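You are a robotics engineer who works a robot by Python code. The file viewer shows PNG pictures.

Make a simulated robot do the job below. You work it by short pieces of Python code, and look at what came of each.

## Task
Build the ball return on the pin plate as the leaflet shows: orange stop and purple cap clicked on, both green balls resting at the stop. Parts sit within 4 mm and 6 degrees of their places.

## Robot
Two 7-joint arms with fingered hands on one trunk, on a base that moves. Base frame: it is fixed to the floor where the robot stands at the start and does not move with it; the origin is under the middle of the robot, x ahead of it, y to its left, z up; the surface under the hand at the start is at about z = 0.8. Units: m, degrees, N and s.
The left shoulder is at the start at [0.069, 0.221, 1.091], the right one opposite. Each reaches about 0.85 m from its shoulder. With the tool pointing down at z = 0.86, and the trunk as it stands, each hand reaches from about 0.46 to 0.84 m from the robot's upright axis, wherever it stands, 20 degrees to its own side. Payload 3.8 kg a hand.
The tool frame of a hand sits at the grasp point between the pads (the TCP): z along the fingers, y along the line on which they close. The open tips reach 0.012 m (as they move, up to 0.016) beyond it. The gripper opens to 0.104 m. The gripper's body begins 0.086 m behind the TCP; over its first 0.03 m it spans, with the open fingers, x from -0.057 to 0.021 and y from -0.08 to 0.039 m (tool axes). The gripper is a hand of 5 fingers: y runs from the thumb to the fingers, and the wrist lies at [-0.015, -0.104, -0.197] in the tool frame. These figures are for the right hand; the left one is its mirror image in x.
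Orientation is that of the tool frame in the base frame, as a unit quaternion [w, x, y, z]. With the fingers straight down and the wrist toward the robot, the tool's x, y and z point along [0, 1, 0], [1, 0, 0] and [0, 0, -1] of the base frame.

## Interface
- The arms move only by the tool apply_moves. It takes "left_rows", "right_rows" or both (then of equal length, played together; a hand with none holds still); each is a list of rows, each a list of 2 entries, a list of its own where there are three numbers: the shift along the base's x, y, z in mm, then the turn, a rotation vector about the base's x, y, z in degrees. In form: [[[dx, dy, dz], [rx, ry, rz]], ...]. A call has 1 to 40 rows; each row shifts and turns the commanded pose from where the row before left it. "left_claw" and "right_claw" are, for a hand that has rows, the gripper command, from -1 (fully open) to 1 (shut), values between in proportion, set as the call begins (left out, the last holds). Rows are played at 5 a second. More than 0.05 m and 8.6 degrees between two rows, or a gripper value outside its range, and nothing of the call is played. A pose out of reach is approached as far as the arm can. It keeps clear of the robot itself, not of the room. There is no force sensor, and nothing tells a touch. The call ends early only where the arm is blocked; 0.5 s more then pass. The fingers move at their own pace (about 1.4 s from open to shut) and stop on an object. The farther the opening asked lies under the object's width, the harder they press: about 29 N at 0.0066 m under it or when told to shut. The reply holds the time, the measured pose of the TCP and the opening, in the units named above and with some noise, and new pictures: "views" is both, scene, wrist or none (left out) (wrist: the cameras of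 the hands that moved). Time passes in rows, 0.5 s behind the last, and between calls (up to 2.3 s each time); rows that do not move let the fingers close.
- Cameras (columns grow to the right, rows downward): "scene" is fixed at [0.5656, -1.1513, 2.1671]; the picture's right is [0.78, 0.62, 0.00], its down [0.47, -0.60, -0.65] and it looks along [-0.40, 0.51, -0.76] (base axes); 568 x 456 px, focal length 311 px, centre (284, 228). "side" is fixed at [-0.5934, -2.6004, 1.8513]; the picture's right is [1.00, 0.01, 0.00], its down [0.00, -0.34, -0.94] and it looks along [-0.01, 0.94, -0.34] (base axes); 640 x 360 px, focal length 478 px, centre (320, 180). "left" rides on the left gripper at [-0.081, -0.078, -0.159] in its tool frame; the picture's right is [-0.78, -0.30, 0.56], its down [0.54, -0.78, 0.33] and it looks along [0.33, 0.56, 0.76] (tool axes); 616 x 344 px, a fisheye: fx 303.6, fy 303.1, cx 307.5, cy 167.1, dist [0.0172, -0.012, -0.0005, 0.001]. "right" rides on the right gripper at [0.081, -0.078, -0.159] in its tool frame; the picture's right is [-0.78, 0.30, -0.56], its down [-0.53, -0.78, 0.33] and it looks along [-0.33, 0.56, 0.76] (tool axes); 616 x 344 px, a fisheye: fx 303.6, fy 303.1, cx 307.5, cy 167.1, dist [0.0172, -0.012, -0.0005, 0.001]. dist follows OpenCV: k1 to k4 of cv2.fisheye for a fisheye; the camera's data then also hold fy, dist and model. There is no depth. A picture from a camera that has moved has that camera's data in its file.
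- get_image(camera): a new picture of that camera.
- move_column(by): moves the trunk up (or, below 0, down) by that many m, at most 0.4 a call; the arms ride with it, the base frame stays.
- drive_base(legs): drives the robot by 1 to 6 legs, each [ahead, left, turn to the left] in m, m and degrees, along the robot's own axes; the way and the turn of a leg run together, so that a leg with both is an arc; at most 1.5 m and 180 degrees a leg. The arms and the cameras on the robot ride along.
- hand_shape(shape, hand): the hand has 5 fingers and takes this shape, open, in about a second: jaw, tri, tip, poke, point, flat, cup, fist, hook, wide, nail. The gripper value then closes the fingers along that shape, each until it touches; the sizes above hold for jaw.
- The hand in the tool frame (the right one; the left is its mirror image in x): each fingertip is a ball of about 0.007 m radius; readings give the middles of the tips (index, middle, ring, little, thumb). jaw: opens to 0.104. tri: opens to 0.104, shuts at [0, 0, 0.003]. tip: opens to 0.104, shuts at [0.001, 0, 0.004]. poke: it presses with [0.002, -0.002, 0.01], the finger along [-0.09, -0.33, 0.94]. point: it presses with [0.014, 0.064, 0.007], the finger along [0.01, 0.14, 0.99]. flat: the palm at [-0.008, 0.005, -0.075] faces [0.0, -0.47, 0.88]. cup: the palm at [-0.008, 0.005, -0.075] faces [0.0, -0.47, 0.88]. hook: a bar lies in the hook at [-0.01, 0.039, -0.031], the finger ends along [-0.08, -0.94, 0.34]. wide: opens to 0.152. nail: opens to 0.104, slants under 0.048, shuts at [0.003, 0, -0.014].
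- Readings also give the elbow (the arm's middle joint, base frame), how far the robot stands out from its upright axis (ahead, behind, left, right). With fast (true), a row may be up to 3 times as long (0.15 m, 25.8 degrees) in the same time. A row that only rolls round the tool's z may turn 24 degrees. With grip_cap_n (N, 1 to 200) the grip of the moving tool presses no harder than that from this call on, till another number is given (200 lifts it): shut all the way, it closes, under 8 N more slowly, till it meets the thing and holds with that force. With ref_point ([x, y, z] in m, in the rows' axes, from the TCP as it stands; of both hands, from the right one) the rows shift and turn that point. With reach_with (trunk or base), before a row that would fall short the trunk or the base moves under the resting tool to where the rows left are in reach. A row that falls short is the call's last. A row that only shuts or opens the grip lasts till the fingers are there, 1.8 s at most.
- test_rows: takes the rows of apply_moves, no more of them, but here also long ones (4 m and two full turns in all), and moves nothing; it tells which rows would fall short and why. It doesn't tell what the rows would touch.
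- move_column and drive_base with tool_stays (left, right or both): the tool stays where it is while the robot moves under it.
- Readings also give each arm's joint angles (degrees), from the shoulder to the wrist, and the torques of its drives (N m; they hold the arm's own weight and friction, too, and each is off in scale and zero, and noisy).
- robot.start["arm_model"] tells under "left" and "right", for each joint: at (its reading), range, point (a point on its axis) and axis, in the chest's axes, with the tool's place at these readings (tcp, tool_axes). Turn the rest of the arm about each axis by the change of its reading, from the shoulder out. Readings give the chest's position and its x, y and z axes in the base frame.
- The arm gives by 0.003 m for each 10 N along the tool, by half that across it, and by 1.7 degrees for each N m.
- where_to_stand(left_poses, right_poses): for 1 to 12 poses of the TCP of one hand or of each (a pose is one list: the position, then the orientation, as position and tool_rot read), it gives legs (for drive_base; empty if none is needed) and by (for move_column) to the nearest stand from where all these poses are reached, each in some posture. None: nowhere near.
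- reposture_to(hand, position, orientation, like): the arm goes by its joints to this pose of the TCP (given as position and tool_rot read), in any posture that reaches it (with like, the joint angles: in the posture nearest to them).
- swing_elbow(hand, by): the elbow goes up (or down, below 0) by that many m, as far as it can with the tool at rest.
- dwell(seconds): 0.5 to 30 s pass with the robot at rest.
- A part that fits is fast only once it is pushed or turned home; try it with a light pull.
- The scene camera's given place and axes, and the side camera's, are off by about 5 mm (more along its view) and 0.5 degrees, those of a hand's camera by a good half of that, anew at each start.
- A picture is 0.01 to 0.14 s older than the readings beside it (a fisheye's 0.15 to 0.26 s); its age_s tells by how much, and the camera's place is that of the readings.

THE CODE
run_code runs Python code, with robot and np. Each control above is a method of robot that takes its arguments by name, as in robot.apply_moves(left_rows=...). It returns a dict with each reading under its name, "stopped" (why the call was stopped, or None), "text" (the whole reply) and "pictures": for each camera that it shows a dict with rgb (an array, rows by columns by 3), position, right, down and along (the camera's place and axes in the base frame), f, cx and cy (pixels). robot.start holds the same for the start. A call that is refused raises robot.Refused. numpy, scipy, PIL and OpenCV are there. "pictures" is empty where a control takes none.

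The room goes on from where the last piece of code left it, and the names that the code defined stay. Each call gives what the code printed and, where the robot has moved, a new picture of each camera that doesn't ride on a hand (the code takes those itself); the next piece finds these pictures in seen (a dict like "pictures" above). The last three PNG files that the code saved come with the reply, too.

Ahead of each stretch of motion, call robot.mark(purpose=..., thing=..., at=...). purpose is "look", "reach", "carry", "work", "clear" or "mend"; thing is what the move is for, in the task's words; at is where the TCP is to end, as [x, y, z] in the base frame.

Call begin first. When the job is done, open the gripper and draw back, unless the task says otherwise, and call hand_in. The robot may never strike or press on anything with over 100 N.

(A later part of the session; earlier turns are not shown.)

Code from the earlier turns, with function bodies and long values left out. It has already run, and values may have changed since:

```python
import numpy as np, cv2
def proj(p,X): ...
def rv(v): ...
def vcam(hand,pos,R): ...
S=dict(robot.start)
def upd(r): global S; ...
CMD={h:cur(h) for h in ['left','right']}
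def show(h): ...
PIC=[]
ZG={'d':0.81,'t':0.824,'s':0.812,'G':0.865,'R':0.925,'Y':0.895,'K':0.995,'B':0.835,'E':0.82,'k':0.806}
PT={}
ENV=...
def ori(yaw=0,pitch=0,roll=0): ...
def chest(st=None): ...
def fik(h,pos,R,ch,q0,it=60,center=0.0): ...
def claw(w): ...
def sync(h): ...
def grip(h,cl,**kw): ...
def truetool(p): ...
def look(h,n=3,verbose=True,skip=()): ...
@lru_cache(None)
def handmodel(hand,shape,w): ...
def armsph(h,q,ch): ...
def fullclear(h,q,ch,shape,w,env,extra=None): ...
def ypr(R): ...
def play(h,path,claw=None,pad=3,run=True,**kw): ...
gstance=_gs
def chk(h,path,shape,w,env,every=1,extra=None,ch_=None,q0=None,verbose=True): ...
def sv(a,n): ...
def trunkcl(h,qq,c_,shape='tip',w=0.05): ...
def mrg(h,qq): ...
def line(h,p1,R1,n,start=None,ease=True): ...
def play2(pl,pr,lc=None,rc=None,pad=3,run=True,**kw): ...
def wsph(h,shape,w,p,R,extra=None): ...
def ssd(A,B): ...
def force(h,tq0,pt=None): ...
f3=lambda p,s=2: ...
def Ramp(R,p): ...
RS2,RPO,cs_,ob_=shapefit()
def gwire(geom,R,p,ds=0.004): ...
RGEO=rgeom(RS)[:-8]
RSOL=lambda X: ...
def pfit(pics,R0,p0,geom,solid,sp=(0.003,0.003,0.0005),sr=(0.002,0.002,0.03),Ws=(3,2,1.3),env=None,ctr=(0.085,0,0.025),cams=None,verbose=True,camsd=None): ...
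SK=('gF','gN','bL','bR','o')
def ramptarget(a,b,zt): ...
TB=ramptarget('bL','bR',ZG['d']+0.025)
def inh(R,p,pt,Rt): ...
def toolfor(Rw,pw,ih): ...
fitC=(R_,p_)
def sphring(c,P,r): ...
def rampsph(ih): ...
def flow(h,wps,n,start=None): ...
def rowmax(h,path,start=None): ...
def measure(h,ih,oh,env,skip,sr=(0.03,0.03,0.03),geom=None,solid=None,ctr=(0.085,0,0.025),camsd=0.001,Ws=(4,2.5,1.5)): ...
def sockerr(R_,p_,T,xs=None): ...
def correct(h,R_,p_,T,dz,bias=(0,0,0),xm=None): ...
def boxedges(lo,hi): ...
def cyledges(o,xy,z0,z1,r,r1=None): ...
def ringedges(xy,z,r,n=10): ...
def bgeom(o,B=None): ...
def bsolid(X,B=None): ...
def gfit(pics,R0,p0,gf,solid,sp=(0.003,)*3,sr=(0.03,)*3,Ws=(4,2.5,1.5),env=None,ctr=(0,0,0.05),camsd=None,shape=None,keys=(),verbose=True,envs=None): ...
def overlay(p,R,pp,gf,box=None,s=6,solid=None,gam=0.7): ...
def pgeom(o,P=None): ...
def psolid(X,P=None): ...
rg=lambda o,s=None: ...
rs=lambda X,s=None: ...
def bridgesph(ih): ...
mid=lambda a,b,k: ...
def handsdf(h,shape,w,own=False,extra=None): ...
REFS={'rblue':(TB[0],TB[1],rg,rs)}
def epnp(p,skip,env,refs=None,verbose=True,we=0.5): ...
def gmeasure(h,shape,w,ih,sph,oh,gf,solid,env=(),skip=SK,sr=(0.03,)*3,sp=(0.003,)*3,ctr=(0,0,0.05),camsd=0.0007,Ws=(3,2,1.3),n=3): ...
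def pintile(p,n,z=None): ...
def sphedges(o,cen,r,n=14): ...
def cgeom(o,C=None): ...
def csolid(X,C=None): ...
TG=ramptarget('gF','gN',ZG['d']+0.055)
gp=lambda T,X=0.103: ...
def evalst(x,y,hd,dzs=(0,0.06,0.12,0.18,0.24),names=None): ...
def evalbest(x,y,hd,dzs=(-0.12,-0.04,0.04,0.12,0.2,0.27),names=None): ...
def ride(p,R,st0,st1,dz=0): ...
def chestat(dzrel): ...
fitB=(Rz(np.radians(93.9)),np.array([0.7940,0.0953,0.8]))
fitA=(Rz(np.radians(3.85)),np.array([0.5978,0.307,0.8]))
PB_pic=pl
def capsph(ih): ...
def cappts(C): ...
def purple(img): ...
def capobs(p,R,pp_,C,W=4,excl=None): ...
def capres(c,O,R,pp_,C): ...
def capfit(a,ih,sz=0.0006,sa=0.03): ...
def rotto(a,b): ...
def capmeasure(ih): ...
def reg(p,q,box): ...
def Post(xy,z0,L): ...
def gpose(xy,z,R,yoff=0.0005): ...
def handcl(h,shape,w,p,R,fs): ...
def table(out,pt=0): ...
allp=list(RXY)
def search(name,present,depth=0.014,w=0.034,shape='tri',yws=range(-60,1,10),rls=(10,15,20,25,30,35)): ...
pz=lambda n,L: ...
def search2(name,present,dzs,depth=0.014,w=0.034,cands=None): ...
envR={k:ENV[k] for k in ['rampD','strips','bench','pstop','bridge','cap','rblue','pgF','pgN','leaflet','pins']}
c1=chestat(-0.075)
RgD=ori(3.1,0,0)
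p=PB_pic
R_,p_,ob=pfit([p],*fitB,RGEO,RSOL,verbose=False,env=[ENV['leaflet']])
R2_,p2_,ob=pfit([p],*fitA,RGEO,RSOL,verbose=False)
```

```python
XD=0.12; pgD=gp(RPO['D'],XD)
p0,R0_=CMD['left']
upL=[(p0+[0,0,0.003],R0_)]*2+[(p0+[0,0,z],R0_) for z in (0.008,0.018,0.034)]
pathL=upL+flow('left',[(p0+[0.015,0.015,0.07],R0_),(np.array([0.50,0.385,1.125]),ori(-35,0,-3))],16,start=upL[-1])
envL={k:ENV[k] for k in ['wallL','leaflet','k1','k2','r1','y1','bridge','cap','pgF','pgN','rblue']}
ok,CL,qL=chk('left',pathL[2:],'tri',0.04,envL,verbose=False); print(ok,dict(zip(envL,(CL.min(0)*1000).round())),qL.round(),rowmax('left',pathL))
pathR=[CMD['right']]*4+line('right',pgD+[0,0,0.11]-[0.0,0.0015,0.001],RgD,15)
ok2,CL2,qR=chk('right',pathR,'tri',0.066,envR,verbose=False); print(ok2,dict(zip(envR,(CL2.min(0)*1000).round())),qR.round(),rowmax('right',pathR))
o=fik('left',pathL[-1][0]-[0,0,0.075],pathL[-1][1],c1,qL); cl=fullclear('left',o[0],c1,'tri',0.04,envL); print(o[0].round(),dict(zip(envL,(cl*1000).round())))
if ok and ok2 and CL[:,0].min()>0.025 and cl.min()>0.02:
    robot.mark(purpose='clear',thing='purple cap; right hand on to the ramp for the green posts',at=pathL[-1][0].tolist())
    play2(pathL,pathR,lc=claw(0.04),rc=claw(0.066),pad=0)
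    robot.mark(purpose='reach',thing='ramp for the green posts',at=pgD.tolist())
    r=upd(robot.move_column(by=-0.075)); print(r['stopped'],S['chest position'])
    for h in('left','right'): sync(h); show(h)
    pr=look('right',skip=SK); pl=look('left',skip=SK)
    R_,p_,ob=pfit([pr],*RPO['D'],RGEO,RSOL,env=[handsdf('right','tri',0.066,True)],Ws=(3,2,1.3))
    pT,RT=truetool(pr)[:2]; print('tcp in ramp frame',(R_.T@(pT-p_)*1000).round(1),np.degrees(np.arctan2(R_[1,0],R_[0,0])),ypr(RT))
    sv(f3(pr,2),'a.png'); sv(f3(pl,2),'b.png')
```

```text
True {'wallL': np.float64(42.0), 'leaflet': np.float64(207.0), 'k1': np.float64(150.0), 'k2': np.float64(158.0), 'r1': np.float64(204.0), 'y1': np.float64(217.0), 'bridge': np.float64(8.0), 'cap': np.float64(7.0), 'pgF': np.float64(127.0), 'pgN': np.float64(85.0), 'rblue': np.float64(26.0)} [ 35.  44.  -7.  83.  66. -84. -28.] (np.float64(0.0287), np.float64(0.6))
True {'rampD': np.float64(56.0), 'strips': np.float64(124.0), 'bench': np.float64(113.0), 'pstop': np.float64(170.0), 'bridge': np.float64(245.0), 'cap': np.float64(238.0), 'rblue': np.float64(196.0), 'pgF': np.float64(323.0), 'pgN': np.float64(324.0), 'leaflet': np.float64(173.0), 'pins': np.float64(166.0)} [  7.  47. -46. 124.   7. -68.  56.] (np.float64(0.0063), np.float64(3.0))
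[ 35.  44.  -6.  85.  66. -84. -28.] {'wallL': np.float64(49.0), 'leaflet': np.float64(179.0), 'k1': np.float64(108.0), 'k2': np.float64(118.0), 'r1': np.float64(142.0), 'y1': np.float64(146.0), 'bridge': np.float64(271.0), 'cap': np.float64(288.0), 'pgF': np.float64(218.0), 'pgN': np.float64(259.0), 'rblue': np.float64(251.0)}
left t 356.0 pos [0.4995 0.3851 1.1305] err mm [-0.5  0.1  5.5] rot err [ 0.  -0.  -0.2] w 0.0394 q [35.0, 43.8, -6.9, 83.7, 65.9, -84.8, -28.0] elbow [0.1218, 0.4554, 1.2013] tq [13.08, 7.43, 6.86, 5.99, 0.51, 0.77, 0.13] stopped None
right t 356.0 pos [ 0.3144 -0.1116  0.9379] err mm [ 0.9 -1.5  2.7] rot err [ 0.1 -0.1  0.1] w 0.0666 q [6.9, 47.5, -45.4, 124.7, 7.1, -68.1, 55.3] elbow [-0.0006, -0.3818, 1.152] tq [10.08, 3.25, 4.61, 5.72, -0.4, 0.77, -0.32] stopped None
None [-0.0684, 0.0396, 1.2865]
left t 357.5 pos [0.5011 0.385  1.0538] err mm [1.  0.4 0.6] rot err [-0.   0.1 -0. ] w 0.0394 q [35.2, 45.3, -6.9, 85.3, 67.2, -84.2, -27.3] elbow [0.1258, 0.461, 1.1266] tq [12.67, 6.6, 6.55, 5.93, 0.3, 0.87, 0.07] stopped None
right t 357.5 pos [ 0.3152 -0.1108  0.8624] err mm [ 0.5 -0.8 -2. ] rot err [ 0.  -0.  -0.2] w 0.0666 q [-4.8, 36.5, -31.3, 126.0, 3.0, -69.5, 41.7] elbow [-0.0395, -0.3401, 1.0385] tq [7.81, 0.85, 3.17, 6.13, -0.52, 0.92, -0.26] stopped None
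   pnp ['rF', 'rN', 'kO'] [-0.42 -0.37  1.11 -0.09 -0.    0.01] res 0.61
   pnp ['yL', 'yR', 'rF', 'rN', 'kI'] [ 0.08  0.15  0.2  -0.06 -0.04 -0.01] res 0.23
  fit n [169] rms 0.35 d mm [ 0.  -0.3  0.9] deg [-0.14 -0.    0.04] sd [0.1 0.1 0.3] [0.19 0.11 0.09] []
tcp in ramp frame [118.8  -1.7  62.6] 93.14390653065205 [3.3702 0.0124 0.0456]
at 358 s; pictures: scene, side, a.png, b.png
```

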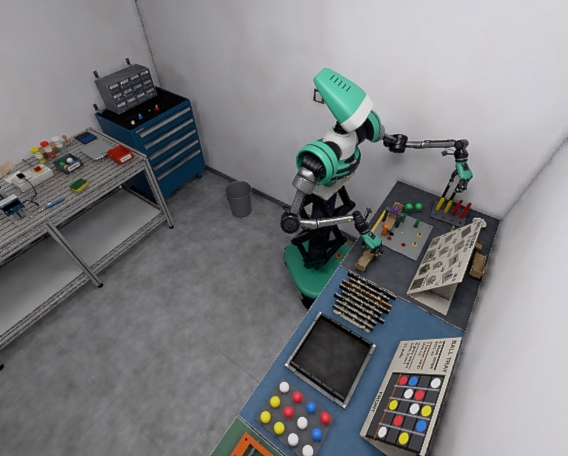

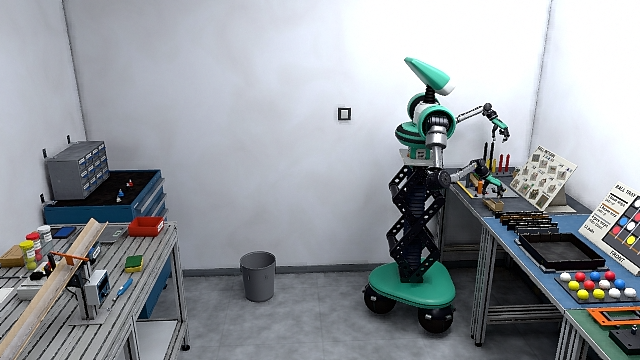

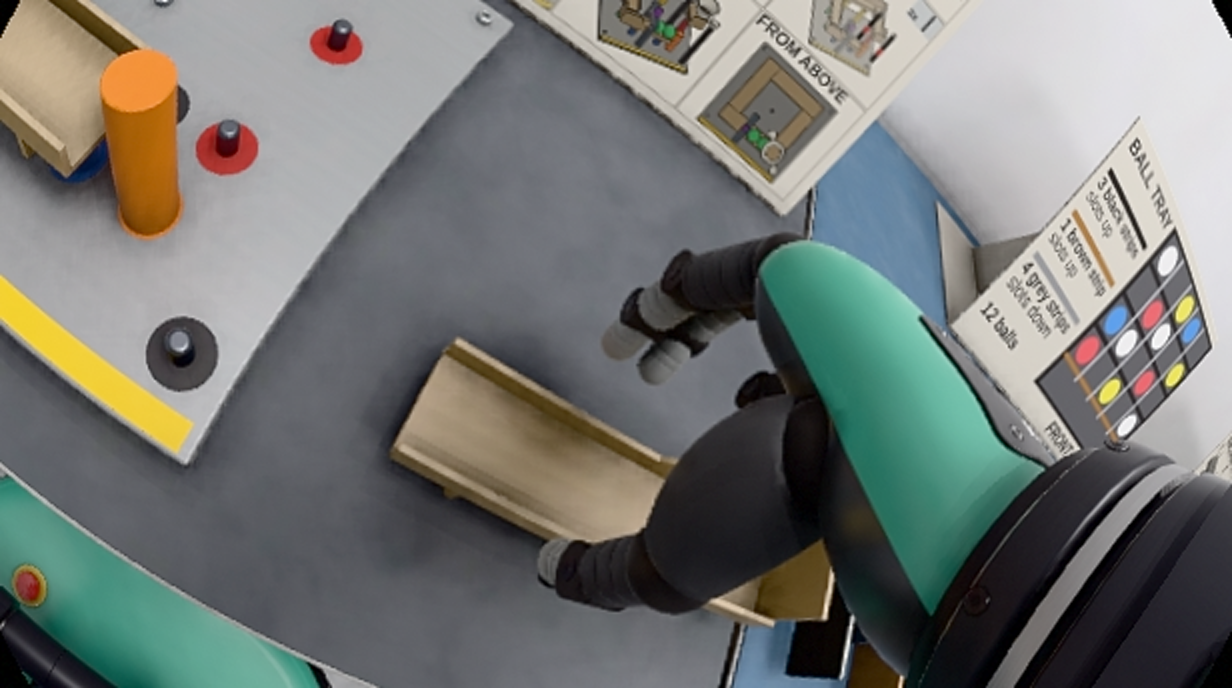

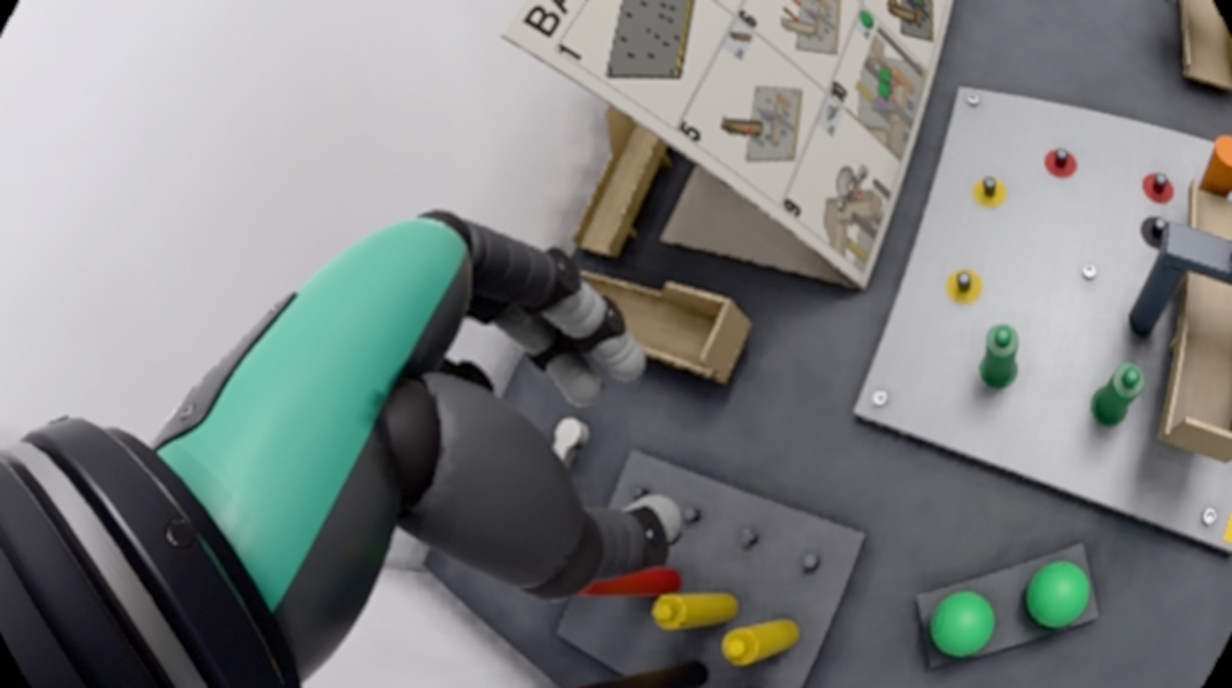

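```python
fitD=(R_,p_); p0,R0_=CMD['right']; t_=R_.T@(pT-p_); d=R_@(np.array([XD,-0.0013,0.0265])-t_)
path=line('right',p0+d,R0_,6); ok,CL,q=chk('right',path,'tri',0.066,envR,verbose=False); print(ok,q.round(),(CL.min(0)*1000).round(),trunkcl('right',q,chest()))
play('right',path,pad=2)
pr=look('right',skip=SK); R1_,p1_,ob=pfit([pr],*fitD,RGEO,RSOL,env=[handsdf('right','tri',0.066,True)],Ws=(2.5,1.8,1.3))
pT,RT=truetool(pr)[:2]; t_=R1_.T@(pT-p1_); print('tcp in ramp frame',(t_*1000).round(1))
if abs(t_[1]+0.0013)<0.0022 and abs(t_[2]-0.0263)<0.0022:
    grip('right',claw(0.03),grip_cap_n=12)
    pr=look('right',skip=SK); R2_,p2_,ob=pfit([pr],R1_,p1_,RGEO,RSOL,sr=(0.02,0.02,0.03),sp=(0.003,0.003,0.001),env=[handsdf('right','tri',0.046,True)],Ws=(2.5,1.8,1.3))
    pT,RT=truetool(pr)[:2]; print('tcp in ramp frame',(R2_.T@(pT-p2_)*1000).round(1)); IH=inh(R2_,p2_,pT,RT)
sv(f3(pr,2),'a.png')
```

```text
True [ -6.  35. -33. 120.   0. -64.  43.] [  8.  90.  17. 143. 185. 190. 163. 329. 291. 199. 125.] 0.10239516495391163
right t 359.2 pos [ 0.3136 -0.1082  0.8245] err mm [-0.7  0.6 -3.9] rot err [ 0.  -0.  -0.2] w 0.0666 q [-5.9, 34.9, -32.9, 120.0, 0.0, -63.6, 42.5] elbow [-0.0479, -0.333, 1.0348] tq [7.55, 1.1, 2.75, 6.79, -0.37, 0.84, -0.38] stopped None
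   pnp ['rN', 'kO'] [-0.01  0.52  1.56 -0.08  0.04 -0.08] res 0.82
  fit n [146] rms 0.32 d mm [-0.  -0.2 -0.8] deg [-0.03 -0.   -0.16] sd [0.2 0.1 0.4] [0.11 0.11 0.07] []
tcp in ramp frame [119.6  -1.2  25.1]
grip 0.0418 [[0.0083, 0.0271, 0.0049], [-0.009, 0.0268, 0.0041], [-0.0245, -0.0076, -0.0599], [-0.0361, -0.0066, -0.0655], [-0.0008, -0.0314, 0.0034]] None
   pnp ['rN', 'kO'] [ 0.05  0.49  1.25 -0.07  0.05 -0.07] res 0.68
  fit n [138] rms 0.29 d mm [-0.2 -0.1  0. ] deg [-0.09 -0.15 -0.15] sd [0.2 0.1 0.4] [0.33 0.43 0.13] []
tcp in ramp frame [119.5  -1.3  25.1]
at 361 s; pictures: scene, side, a.png
```

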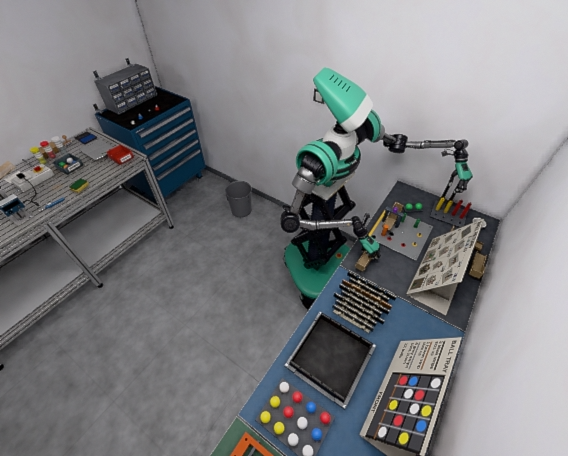

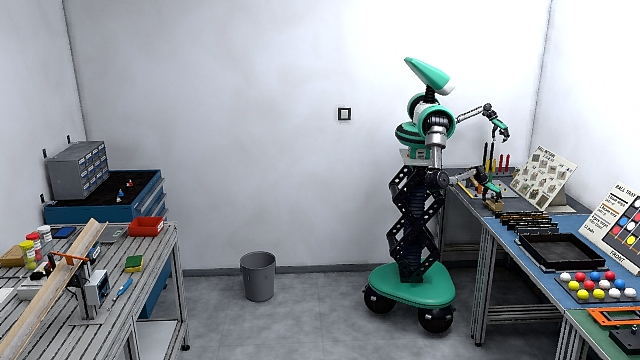

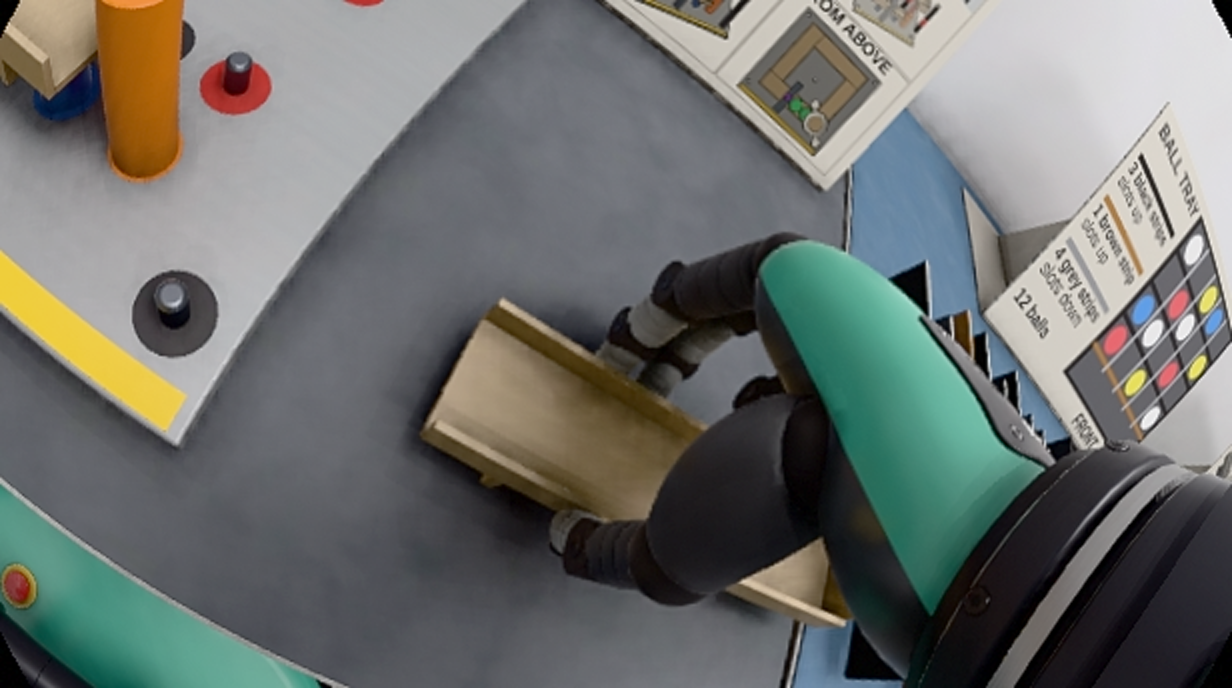

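```python
ENV.pop('rampD'); envR={k:ENV[k] for k in ['strips','pstop','bridge','cap','rblue','pgF','pgN','leaflet','pins']}
pp,Rp=toolfor(*TG,IH); p0,R0_=CMD['right']; print(pp,ypr(Rp))
path=flow('right',[(p0+[0.002,0,0.045],R0_),(p0+[0.04,0.05,0.125],ori(18,0,0)),(np.array([0.395,0.07,0.985]),ori(60,0,0)),(pp+[0.012,-0.05,0.095],ori(90,0,0)),(pp+[0.003,-0.003,0.045],Rp)],34)
ok,CL,q=chk('right',path,'tri',0.048,envR,every=4,extra=rampsph(IH)); print(ok,dict(zip(envR,(CL.min(0)*1000).round())),rowmax('right',path),trunkcl('right',q,chest()))
ok3,CL3,q3=chk('right',line('right',pp,Rp,3,start=path[-1]),'tri',0.048,envR,verbose=False,q0=q); print(ok3,q3.round(),trunkcl('right',q3,chest()))
AL=np.vstack([armsph('left',np.array(S['left_joint angles']),chest()),wsph('left','tri',0.04,*CMD['left'])])
print('hand-hand',min(ssd(AL,wsph('right','tri',0.048,*w_,extra=rampsph(IH))) for w_ in path))
print(play('right',path+line('right',pp,Rp,3,start=path[-1]),run=False,pad=0)['text'][:400])
```

```text
[0.3726 0.243  0.8896] [94.6943 -0.2093  0.2281]
0 True [ -6.  35. -33. 122.   1. -65.  42.] [ 0.3144 -0.1088  0.8367] {'strips': 19}
4 True [ -3.  37. -31. 128.   6. -72.  39.] [ 0.3182 -0.1077  0.8854] {}
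8 True [  9.  34. -32. 129.  16. -79.  31.] [ 0.3427 -0.0777  0.9387] {}
12 True [ 20.  29. -36. 122.  26. -80.  19.] [ 0.3678 -0.0311  0.9659] {}
16 True [ 31.  22. -41. 111.  38. -79.   2.] [0.3894 0.0279 0.9816] {}
20 True [ 39.  14. -46.  99.  48. -78. -13.] [0.3945 0.0916 0.985 ] {}
24 True [ 45.   5. -50.  87.  54. -78. -27.] [0.3891 0.155  0.9848] {}
28 True [ 50.  -4. -53.  74.  58. -77. -37.] [0.3828 0.205  0.9797] {}
32 True [ 49.  -9. -55.  64.  58. -72. -43.] [0.3765 0.2357 0.9407] {'bridge': 22, 'rblue': 29}
33 True [ 49. -10. -56.  62.  58. -72. -44.] [0.3756 0.24   0.9346] {'bridge': 26, 'rblue': 22}
True {'strips': np.float64(19.0), 'pstop': np.float64(89.0), 'bridge': np.float64(20.0), 'cap': np.float64(24.0), 'rblue': np.float64(22.0), 'pgF': np.float64(35.0), 'pgN': np.float64(35.0), 'leaflet': np.float64(102.0), 'pins': np.float64(78.0)} (np.float64(0.0181), np.float64(4.8)) 0.05391669588038142
True [ 47. -12. -57.  57.  58. -67. -49.] 0.04226894547097146
hand-hand 0.11510198677298025
every row is in reach
right fingertips at the last pose, as now bent (base frame): [[0.362, 0.269, 0.883], [0.379, 0.27, 0.883], [0.398, 0.238, 0.948], [0.409, 0.239, 0.953], [0.375, 0.212, 0.885]]
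at 361 s; pictures: scene, side
```

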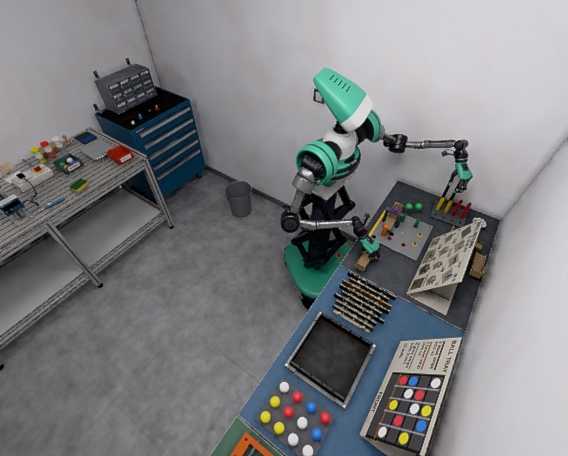

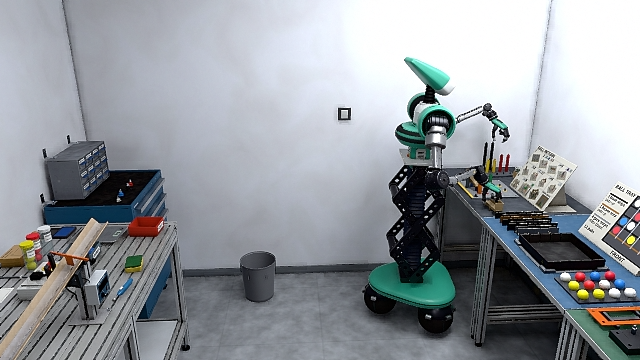

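```python
robot.mark(purpose='carry',thing='ramp onto the green posts',at=pp.tolist())
play('right',path,pad=4)
def rmeasure(h,ih,oh,T,skip,env,Ws=(4,2.5,1.4),sr=(0.03,)*3,pics=True):
    R_,p_,ps,pT,RT=gmeasure(h,'tri',0.046,ih,rampsph(ih),oh,rg,rs,env=env,skip=skip,ctr=(0.105,0,0.025),Ws=Ws,sr=sr)
    e=sockerr(R_,p_,T)
    if pics:
        for p,nm in zip(ps,'ab'): sv(overlay(p,R_,p_,rg,solid=rs),nm+'.png')
    return R_,p_,ps,pT,RT
IHs=(IH[0]@rv([0,-2.5,0]),None); c_=np.array([XD,0,0.023]); IHs=(IHs[0],IH[1]+IH[0]@c_-IHs[0]@c_)
R_,p_,ps,pT,RT=rmeasure('right',IHs,'left',TG,SK,[ENV['cap'],ENV['pstop']])
sv(f3(ps[0],2),'c.png')
```

```text
right t 368.3 pos [0.3763 0.2389 0.9314] err mm [ 0.7 -1.1 -3.2] rot err [ 0.1 -0.3 -0.3] w 0.0406 q [59.3, -4.4, -72.3, 63.4, 74.9, -61.4, -39.4] elbow [0.217, -0.1353, 1.1366] tq [18.35, -6.34, 5.68, 4.43, 0.52, 0.91, -0.35] stopped None
   epnp right ['yL'] [164, 133] [-0.58 -0.03  0.98  0.    0.08 -0.08] res 0.38
   epnp left [] [52, 8] [-0.5   0.06  0.44  0.01 -0.12  0.  ] res 0.34
  fit n [193, 183] rms 0.38 d mm [ 0.6 -0.9 -0.3] deg [-0.89  2.06  0.21] sd [0.1 0.1 0.3] [0.18 0.11 0.05] [ 0.6 -0.1 -0. ]
  socket errors mm [[2.0, -4.4, 38.0], [2.2, -4.3, 43.9]] rot deg (base) [-0.83  4.17 -0.05]
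at 368 s; pictures: scene, side, a.png, b.png, c.png
```

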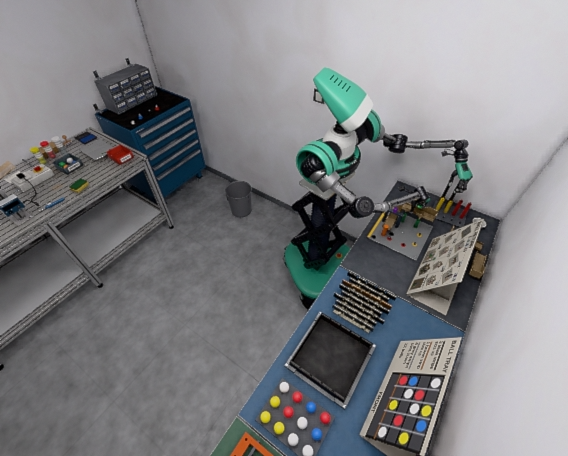

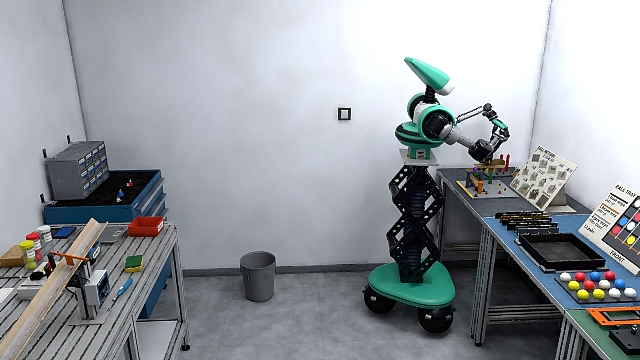

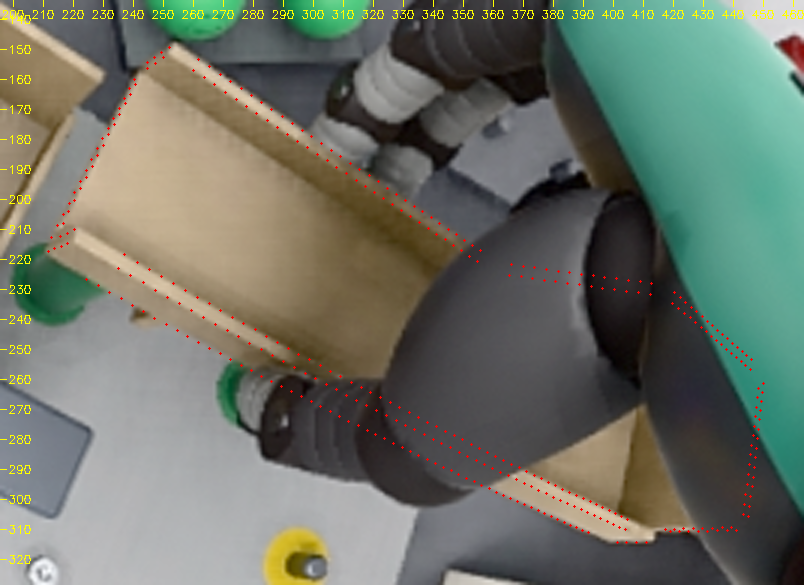

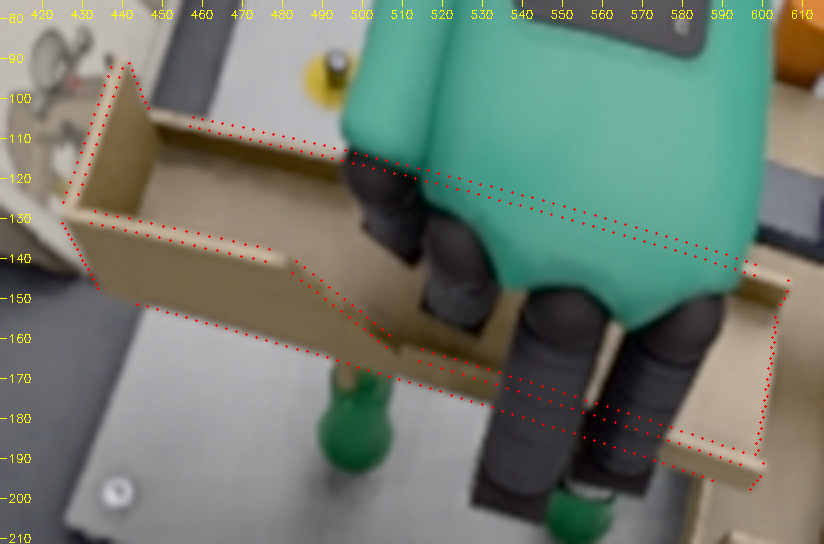

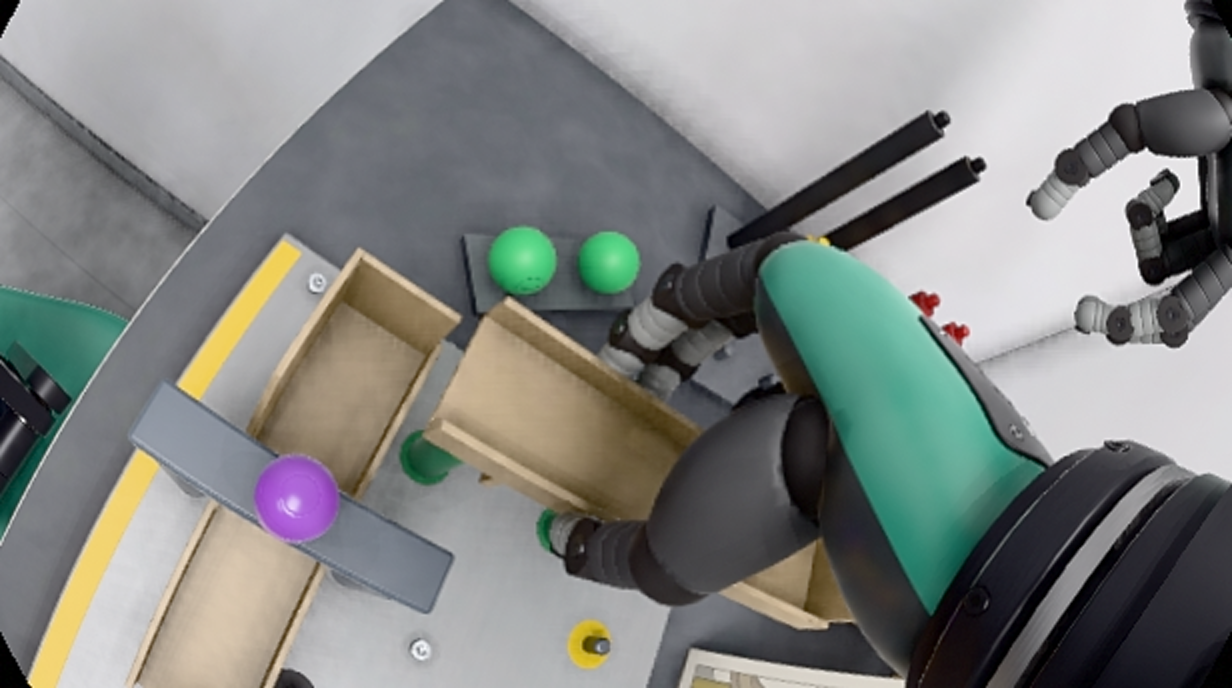

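```python
def postgeo(L):
    z=np.zeros(2)
    def gf(o,s=None):
        return np.array(cyledges(o,z,0.002,L-0.002,0.01)+ringedges(z,L,0.0098,10)+cyledges(o,z,L+0.001,L+0.009,0.0045))
    def so(X,s=None):
        rr=np.hypot(X[...,0],X[...,1]); return ((rr<0.0094)&(X[...,2]>0)&(X[...,2]<L-0.0005))|((rr<0.0042)&(X[...,2]>L-0.001)&(X[...,2]<L+0.011))
    return gf,so
gfG,soG=postgeo(0.055)
pcs=[p for p in PIC if (p['hand']=='left' and abs(p['t']-357.5)<0.2)]+[PIC[115],PIC[121],PIC[124],PIC[107]]
for n in ('gF','gN'):
    R1_,p1_,ob,_=gfit(pcs,np.eye(3),np.r_[PT[n],ZG['d']],gfG,soG,sp=(0.001,0.001,0.0003),sr=(0.02,0.02,0.0001),Ws=(2,1.5),ctr=(0,0,0.005),env=[ENV['rblue'],ENV['bridge']])
    print(n,'top offset',((p1_+R1_[:,2]*0.06-np.r_[PT[n],ZG['d']+0.06])*1000).round(1))
IH=inh(R_,p_,pT,RT)
p1,R1=correct('right',R_,p_,TG,0.016,bias=(0.0012,-0.0015,0))
path=flow('right',[(p1+[0.0015,-0.001,0.014],R1),(p1,R1)],7)
ok,CL,q=chk('right',path+[(p1+[-0.001,0.0015,-0.016],R1)],'tri',0.048,envR,verbose=False); print(ok,q.round(),dict(zip(envR,(CL.min(0)*1000).round())))
```

```text
fit n [50, 55, 54, 50, 46] rms 0.45 d mm [ 0.3  0.2 -0.6] deg [ 0.08 -0.72  0.  ] sd [0.3 0.2 0.2] [0.25 0.4  0.01] []
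gF top offset [-0.4  0.1 -0.6]
  fit n [51, 34, 40, 49, 3] rms 0.56 d mm [ 0.5 -0.  -0.4] deg [ 0.28 -0.68  0.  ] sd [0.4 0.3 0.3] [0.41 0.48 0.01] []
gN top offset [-0.1 -0.3 -0.4]
True [ 56.  -5. -75.  63.  71. -55. -41.] {'strips': np.float64(251.0), 'pstop': np.float64(132.0), 'bridge': np.float64(20.0), 'cap': np.float64(52.0), 'rblue': np.float64(39.0), 'pgF': np.float64(46.0), 'pgN': np.float64(29.0), 'leaflet': np.float64(177.0), 'pins': np.float64(74.0)}
at 368 s; pictures: none, as the robot has not moved
```

```python
play('right',path,pad=4)
R_,p_,ps,pT,RT=rmeasure('right',IH,'left',TG,SK,[ENV['cap'],ENV['pstop']],Ws=(3,2,1.3)); print(S['right_fingertips'])
```

```text
right t 370.6 pos [0.3726 0.2405 0.9064] err mm [-0.  -1.9 -2.2] rot err [ 0.1  0.1 -0.3] w 0.0406 q [64.2, -1.8, -85.0, 65.6, 80.9, -50.1, -37.2] elbow [0.228, -0.1502, 1.1495] tq [17.83, -5.54, 6.25, 3.11, 0.38, 0.97, -0.33] stopped None
   epnp right ['yL'] [164, 129] [-0.97 -1.05  0.94 -0.03  0.08 -0.16] res 0.43
   epnp left ['yR'] [39] [-0.35  0.2   0.27 -0.   -0.08  0.02] res 0.34
  fit n [191, 160] rms 0.33 d mm [ 0.  -0.  -0.1] deg [ 0.17  0.26 -0.3 ] sd [0.1 0.1 0.3] [0.18 0.12 0.05] [0.8 0.3 0.3]
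  socket errors mm [[0.5, -1.7, 16.3], [0.5, -1.2, 17.2]] rot deg (base) [-0.03  0.65 -0.37]
[[0.0083, 0.0271, 0.0049], [-0.009, 0.0268, 0.0041], [-0.0248, -0.0054, -0.0652], [-0.0378, -0.006, -0.0704], [-0.0008, -0.0314, 0.0034]]
at 371 s; pictures: scene, side, a.png, b.png
```

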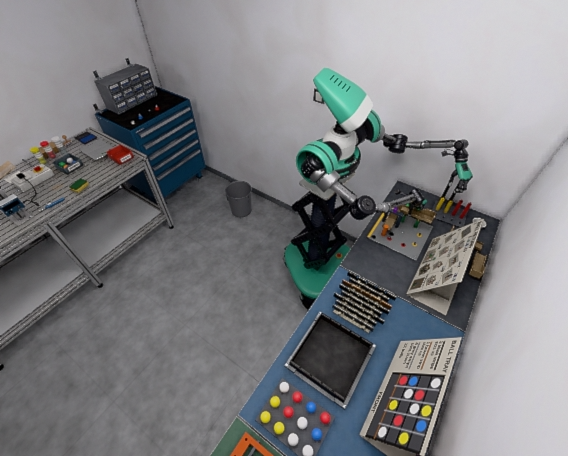

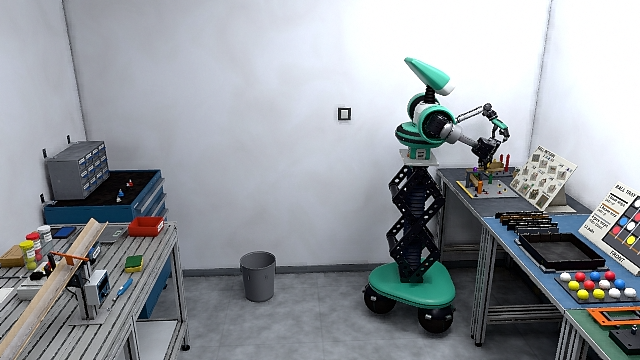

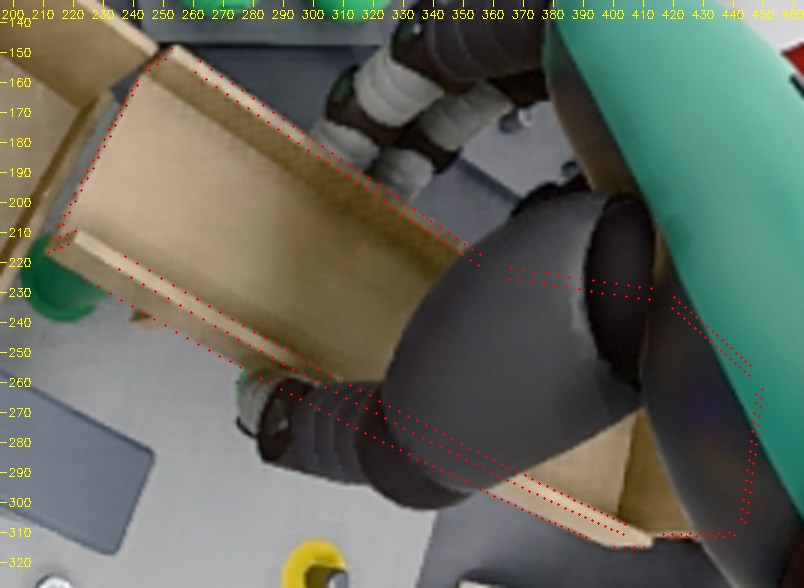

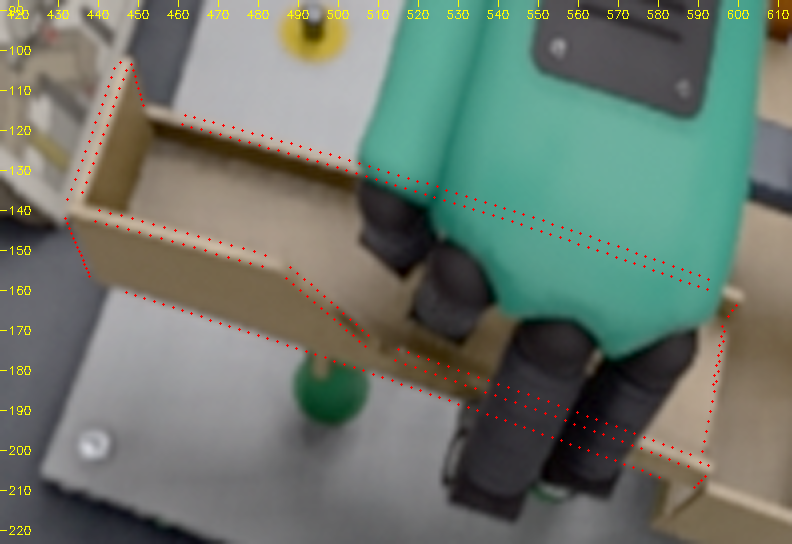

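```python
IH=inh(R_,p_,pT,RT); tq0=np.array(S['right_joint torques'])
p1,R1=correct('right',R_,p_,TG,0.0135,bias=(-0.0002,-0.0001,0))
play('right',[line('right',p1,R1,2,ease=False)[0],(p1,R1),(p1-[0,0,0.002],R1),(p1-[0,0,0.0045],R1)],pad=3)
print('F',force('right',tq0))
R_,p_,ps,pT,RT=rmeasure('right',IH,'left',TG,SK,[ENV['cap'],ENV['pstop']],Ws=(3,2,1.3)); print(S['right_fingertips'])
```

```text
right t 372.2 pos [0.3735 0.2437 0.8992] err mm [ 1.9  0.1 -1.5] rot err [ 0.3 -0.2 -0.3] w 0.0405 q [63.4, -2.2, -85.3, 64.9, 80.2, -49.0, -38.3] elbow [0.2207, -0.147, 1.1486] tq [18.23, -5.46, 6.22, 3.44, 0.36, 0.97, -0.23] stopped None
F [ 0.2  0.4 -1. ]
   epnp right ['yL'] [139, 128] [-0.13 -0.73  1.34  0.09  0.03  0.01] res 0.40
   epnp left ['yR'] [39] [-0.35  0.16  0.41  0.01 -0.08  0.02] res 0.34
  fit n [184, 155] rms 0.33 d mm [ 0.1  0.2 -0.3] deg [0.01 0.03 0.  ] sd [0.1 0.2 0.3] [0.18 0.13 0.06] [0.8 0.6 0.9]
  socket errors mm [[0.9, 1.1, 9.5], [0.9, 0.9, 9.3]] rot deg (base) [ 0.24 -0.09  0.15]
[[0.0083, 0.0271, 0.0049], [-0.009, 0.0268, 0.0041], [-0.0248, -0.0054, -0.0652], [-0.0378, -0.006, -0.0704], [0.001, -0.0311, 0.0029]]
at 372 s; pictures: scene, side, a.png, b.png
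```

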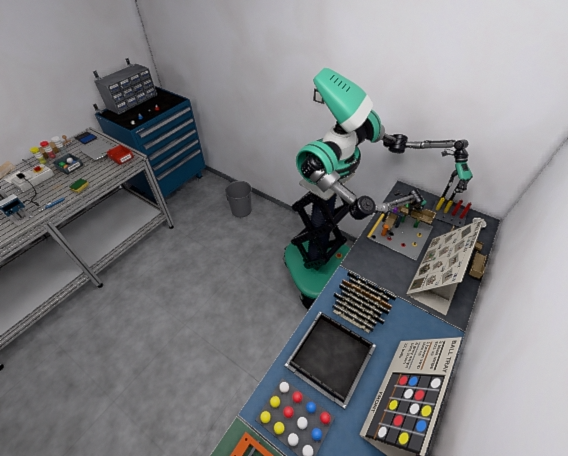

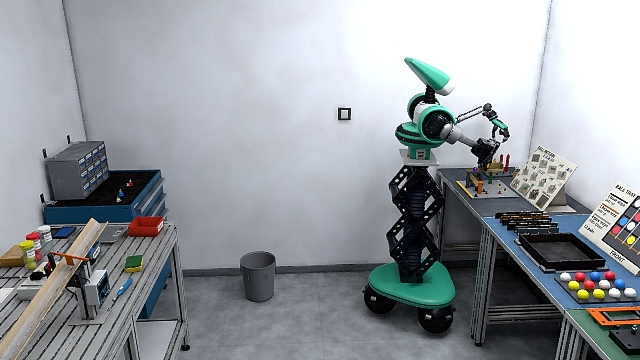

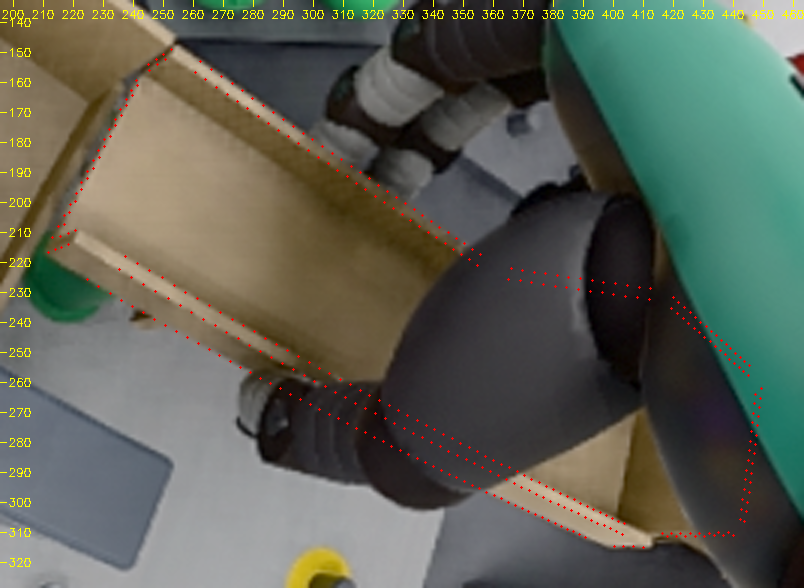

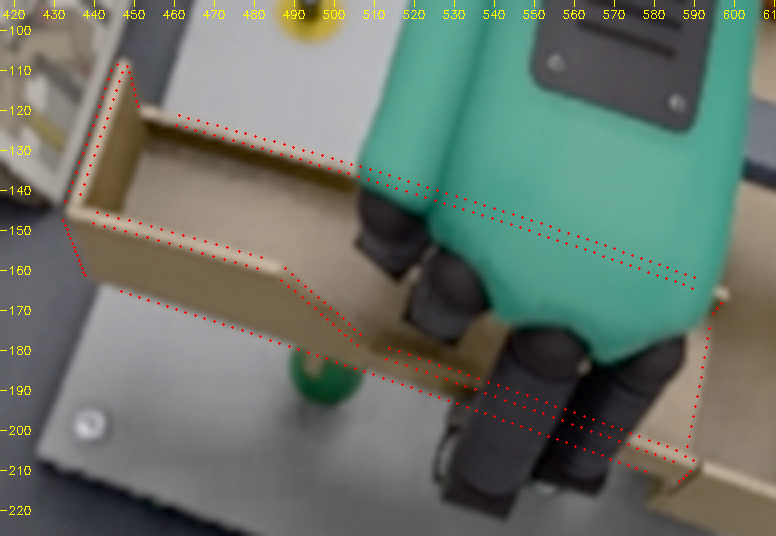

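```python
IH=inh(R_,p_,pT,RT); p0,R0_=CMD['right']
robot.mark(purpose='work',thing='press the ramp home on the green posts',at=(p0-[0,0,0.012]).tolist())
play('right',[(p0+[-0.0004,-0.0005,-0.002],R0_)]+[(p0+[-0.0006,-0.0007,-z],R0_) for z in (0.0045,0.007,0.0095,0.012)],pad=3)
print('F',force('right',tq0))
R_,p_,ps,pT,RT=rmeasure('right',IH,'left',TG,SK,[ENV['cap'],ENV['pstop']],Ws=(3,2,1.3)); print(S['right_fingertips'])
```

```text
right t 373.9 pos [0.3715 0.2422 0.8898] err mm [ 0.5 -0.7  1.1] rot err [ 0.4 -0.3 -0.3] w 0.0405 q [62.5, -2.4, -85.6, 64.1, 79.8, -48.2, -38.9] elbow [0.225, -0.1451, 1.1453] tq [14.73, -5.74, 3.81, 3.01, 0.46, 0.46, -0.3] stopped None
F [ 1.9 -1.4  5.9]
   epnp right ['yL'] [135, 112] [ 0.1  -0.47  1.38 -0.    0.04  0.27] res 0.50
   epnp left ['yR'] [37] [-0.48  0.2   0.25  0.02 -0.08  0.03] res 0.31
  fit n [184, 155] rms 0.31 d mm [ 0.2 -0.   0.5] deg [-0.4   0.14 -0.22] sd [0.1 0.2 0.3] [0.18 0.13 0.06] [0.9 0.2 0.2]
  socket errors mm [[-0.2, 0.2, -0.2], [-0.3, 0.5, -0.2]] rot deg (base) [ 0.   -0.01 -0.26]
[[0.0083, 0.0271, 0.0049], [-0.009, 0.0268, 0.0041], [-0.0248, -0.0054, -0.0652], [-0.0378, -0.006, -0.0704], [0.0007, -0.0313, 0.003]]
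at 374 s; pictures: scene, side, a.png, b.png
```

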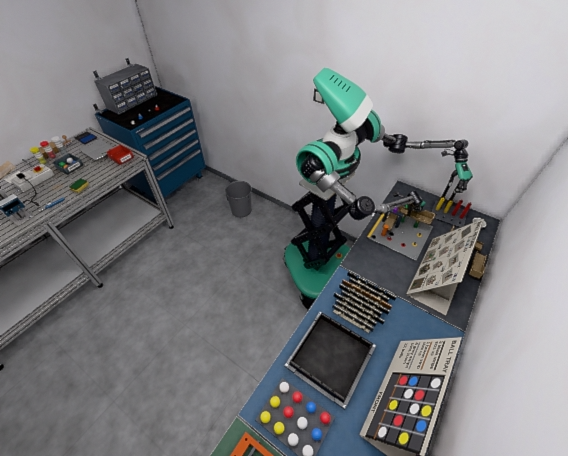

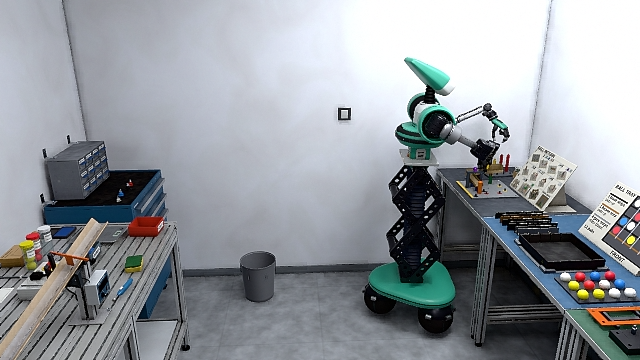

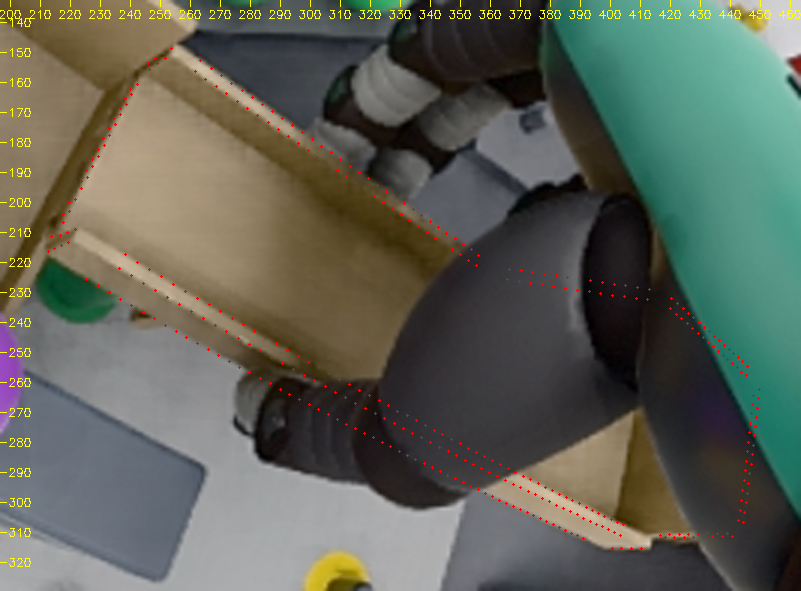

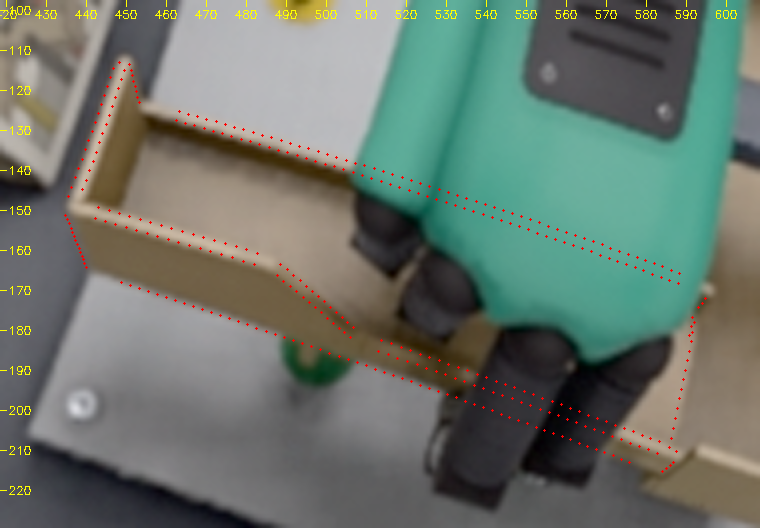

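```python
RPO['green']=TG; ENV['rgreen']=Ramp(*TG); REFS['rgreen']=(TG[0],TG[1],rg,rs)
tg=np.array([[*PT[n],0.81] for n in('rN','rF','yR','yL','kI','kO')]+[[*PT['kO'],1.01],[*PT['kI'],1.01],[0.309,0.066,1.06],[0.46,0.077,0.95],[0.47,0.23,0.92]])
hmO=np.array(handmodel('right','tri',0.03)); c0=vcam('right',np.zeros(3),np.eye(3)); hmO=hmO[hmO[:,2]>-0.135]; uvH=proj(c0,hmO[:,:3]); rH=hmO[:,3]/np.linalg.norm(hmO[:,:3]-c0['position'],axis=1)*305
res=[]
for x in (0.38,0.43,0.48):
  for y in (-0.22,-0.18,-0.14):
    for z in (0.92,0.97,1.02,1.07):
      for yw in (30,45,60,75):
        for pt in (0,15,30,45):
          for rl in (-15,0,15):
            R=ori(yw,pt,rl); c=vcam('right',np.array([x,y,z]),R); uv=proj(c,tg)
            m=min(uv[:,0].min()-25,590-uv[:,0].max(),uv[:,1].min()-15,330-uv[:,1].max(),(np.linalg.norm(uv[:,None]-uvH[None],axis=2)-rH).min()-12)
            if m>0: res.append((np.linalg.norm(tg-c['position'],axis=1).mean(),m,x,y,z,yw,pt,rl))
res.sort(); print(len(res)); n=0
for d,m,x,y,z,yw,pt,rl in res[:150]:
    q=np.array([35,55,-53,104,49,-45,4.]); ms=[]
    for dz in (0.18,0.27,0.1,0,-0.12):
        o=fik('right',np.array([x,y,z]),ori(yw,pt,rl),gstance(*S['robot x, y, heading'],dz),q); q=o[0]; ms.append(round(mrg('right',q)) if o[1] else -1)
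    if min(ms)>=9: print(round(d,3),round(m),(x,y,z),(yw,pt,rl),ms,q.round()); n+=1
    if n>9: break
```

```text
183
0.417 8 (0.38, -0.14, 1.02) (30, 15, 15) [20, 31, 13, 9, 17] [ 35. 106.  20. 127. 129. -54.  15.]
0.426 11 (0.43, -0.14, 1.02) (45, 30, 15) [40, 38, 31, 23, 25] [ 66.  68. -10. 119. 114. -65.  -0.]
0.435 40 (0.38, -0.14, 1.02) (45, 45, 15) [17, 20, 9, 11, 11] [-32.  78.  77. 133. 142. -38. -25.]
0.444 3 (0.48, -0.14, 1.02) (60, 30, 15) [40, 39, 40, 39, 40] [ 86.  58. -32.  97. 124. -74. -20.]
0.445 22 (0.43, -0.14, 1.02) (75, 45, 0) [24, 25, 22, 18, 20] [ 64.  72. -17. 111. 144. -60. -45.]
0.445 35 (0.43, -0.14, 1.02) (60, 45, 15) [22, 24, 20, 17, 20] [ 60.  74. -15. 112. 144. -56. -36.]
0.446 16 (0.43, -0.14, 0.97) (75, 45, 15) [27, 22, 24, 20, 17] [ 63.  64. -22. 102. 147. -71. -47.]
0.447 14 (0.43, -0.14, 1.02) (60, 30, 15) [36, 36, 35, 34, 36] [ 78.  66. -25. 108. 128. -71. -18.]
0.451 38 (0.38, -0.14, 1.07) (30, 15, 15) [17, 26, 13, 13, 24] [ 94.  62. -20. 120. 103. -90.  32.]
0.451 13 (0.43, -0.14, 1.07) (60, 30, 0) [36, 41, 29, 25, 33] [ 88.  65. -23. 111. 116. -72. -10.]
at 374 s; pictures: none, as the robot has not moved
```

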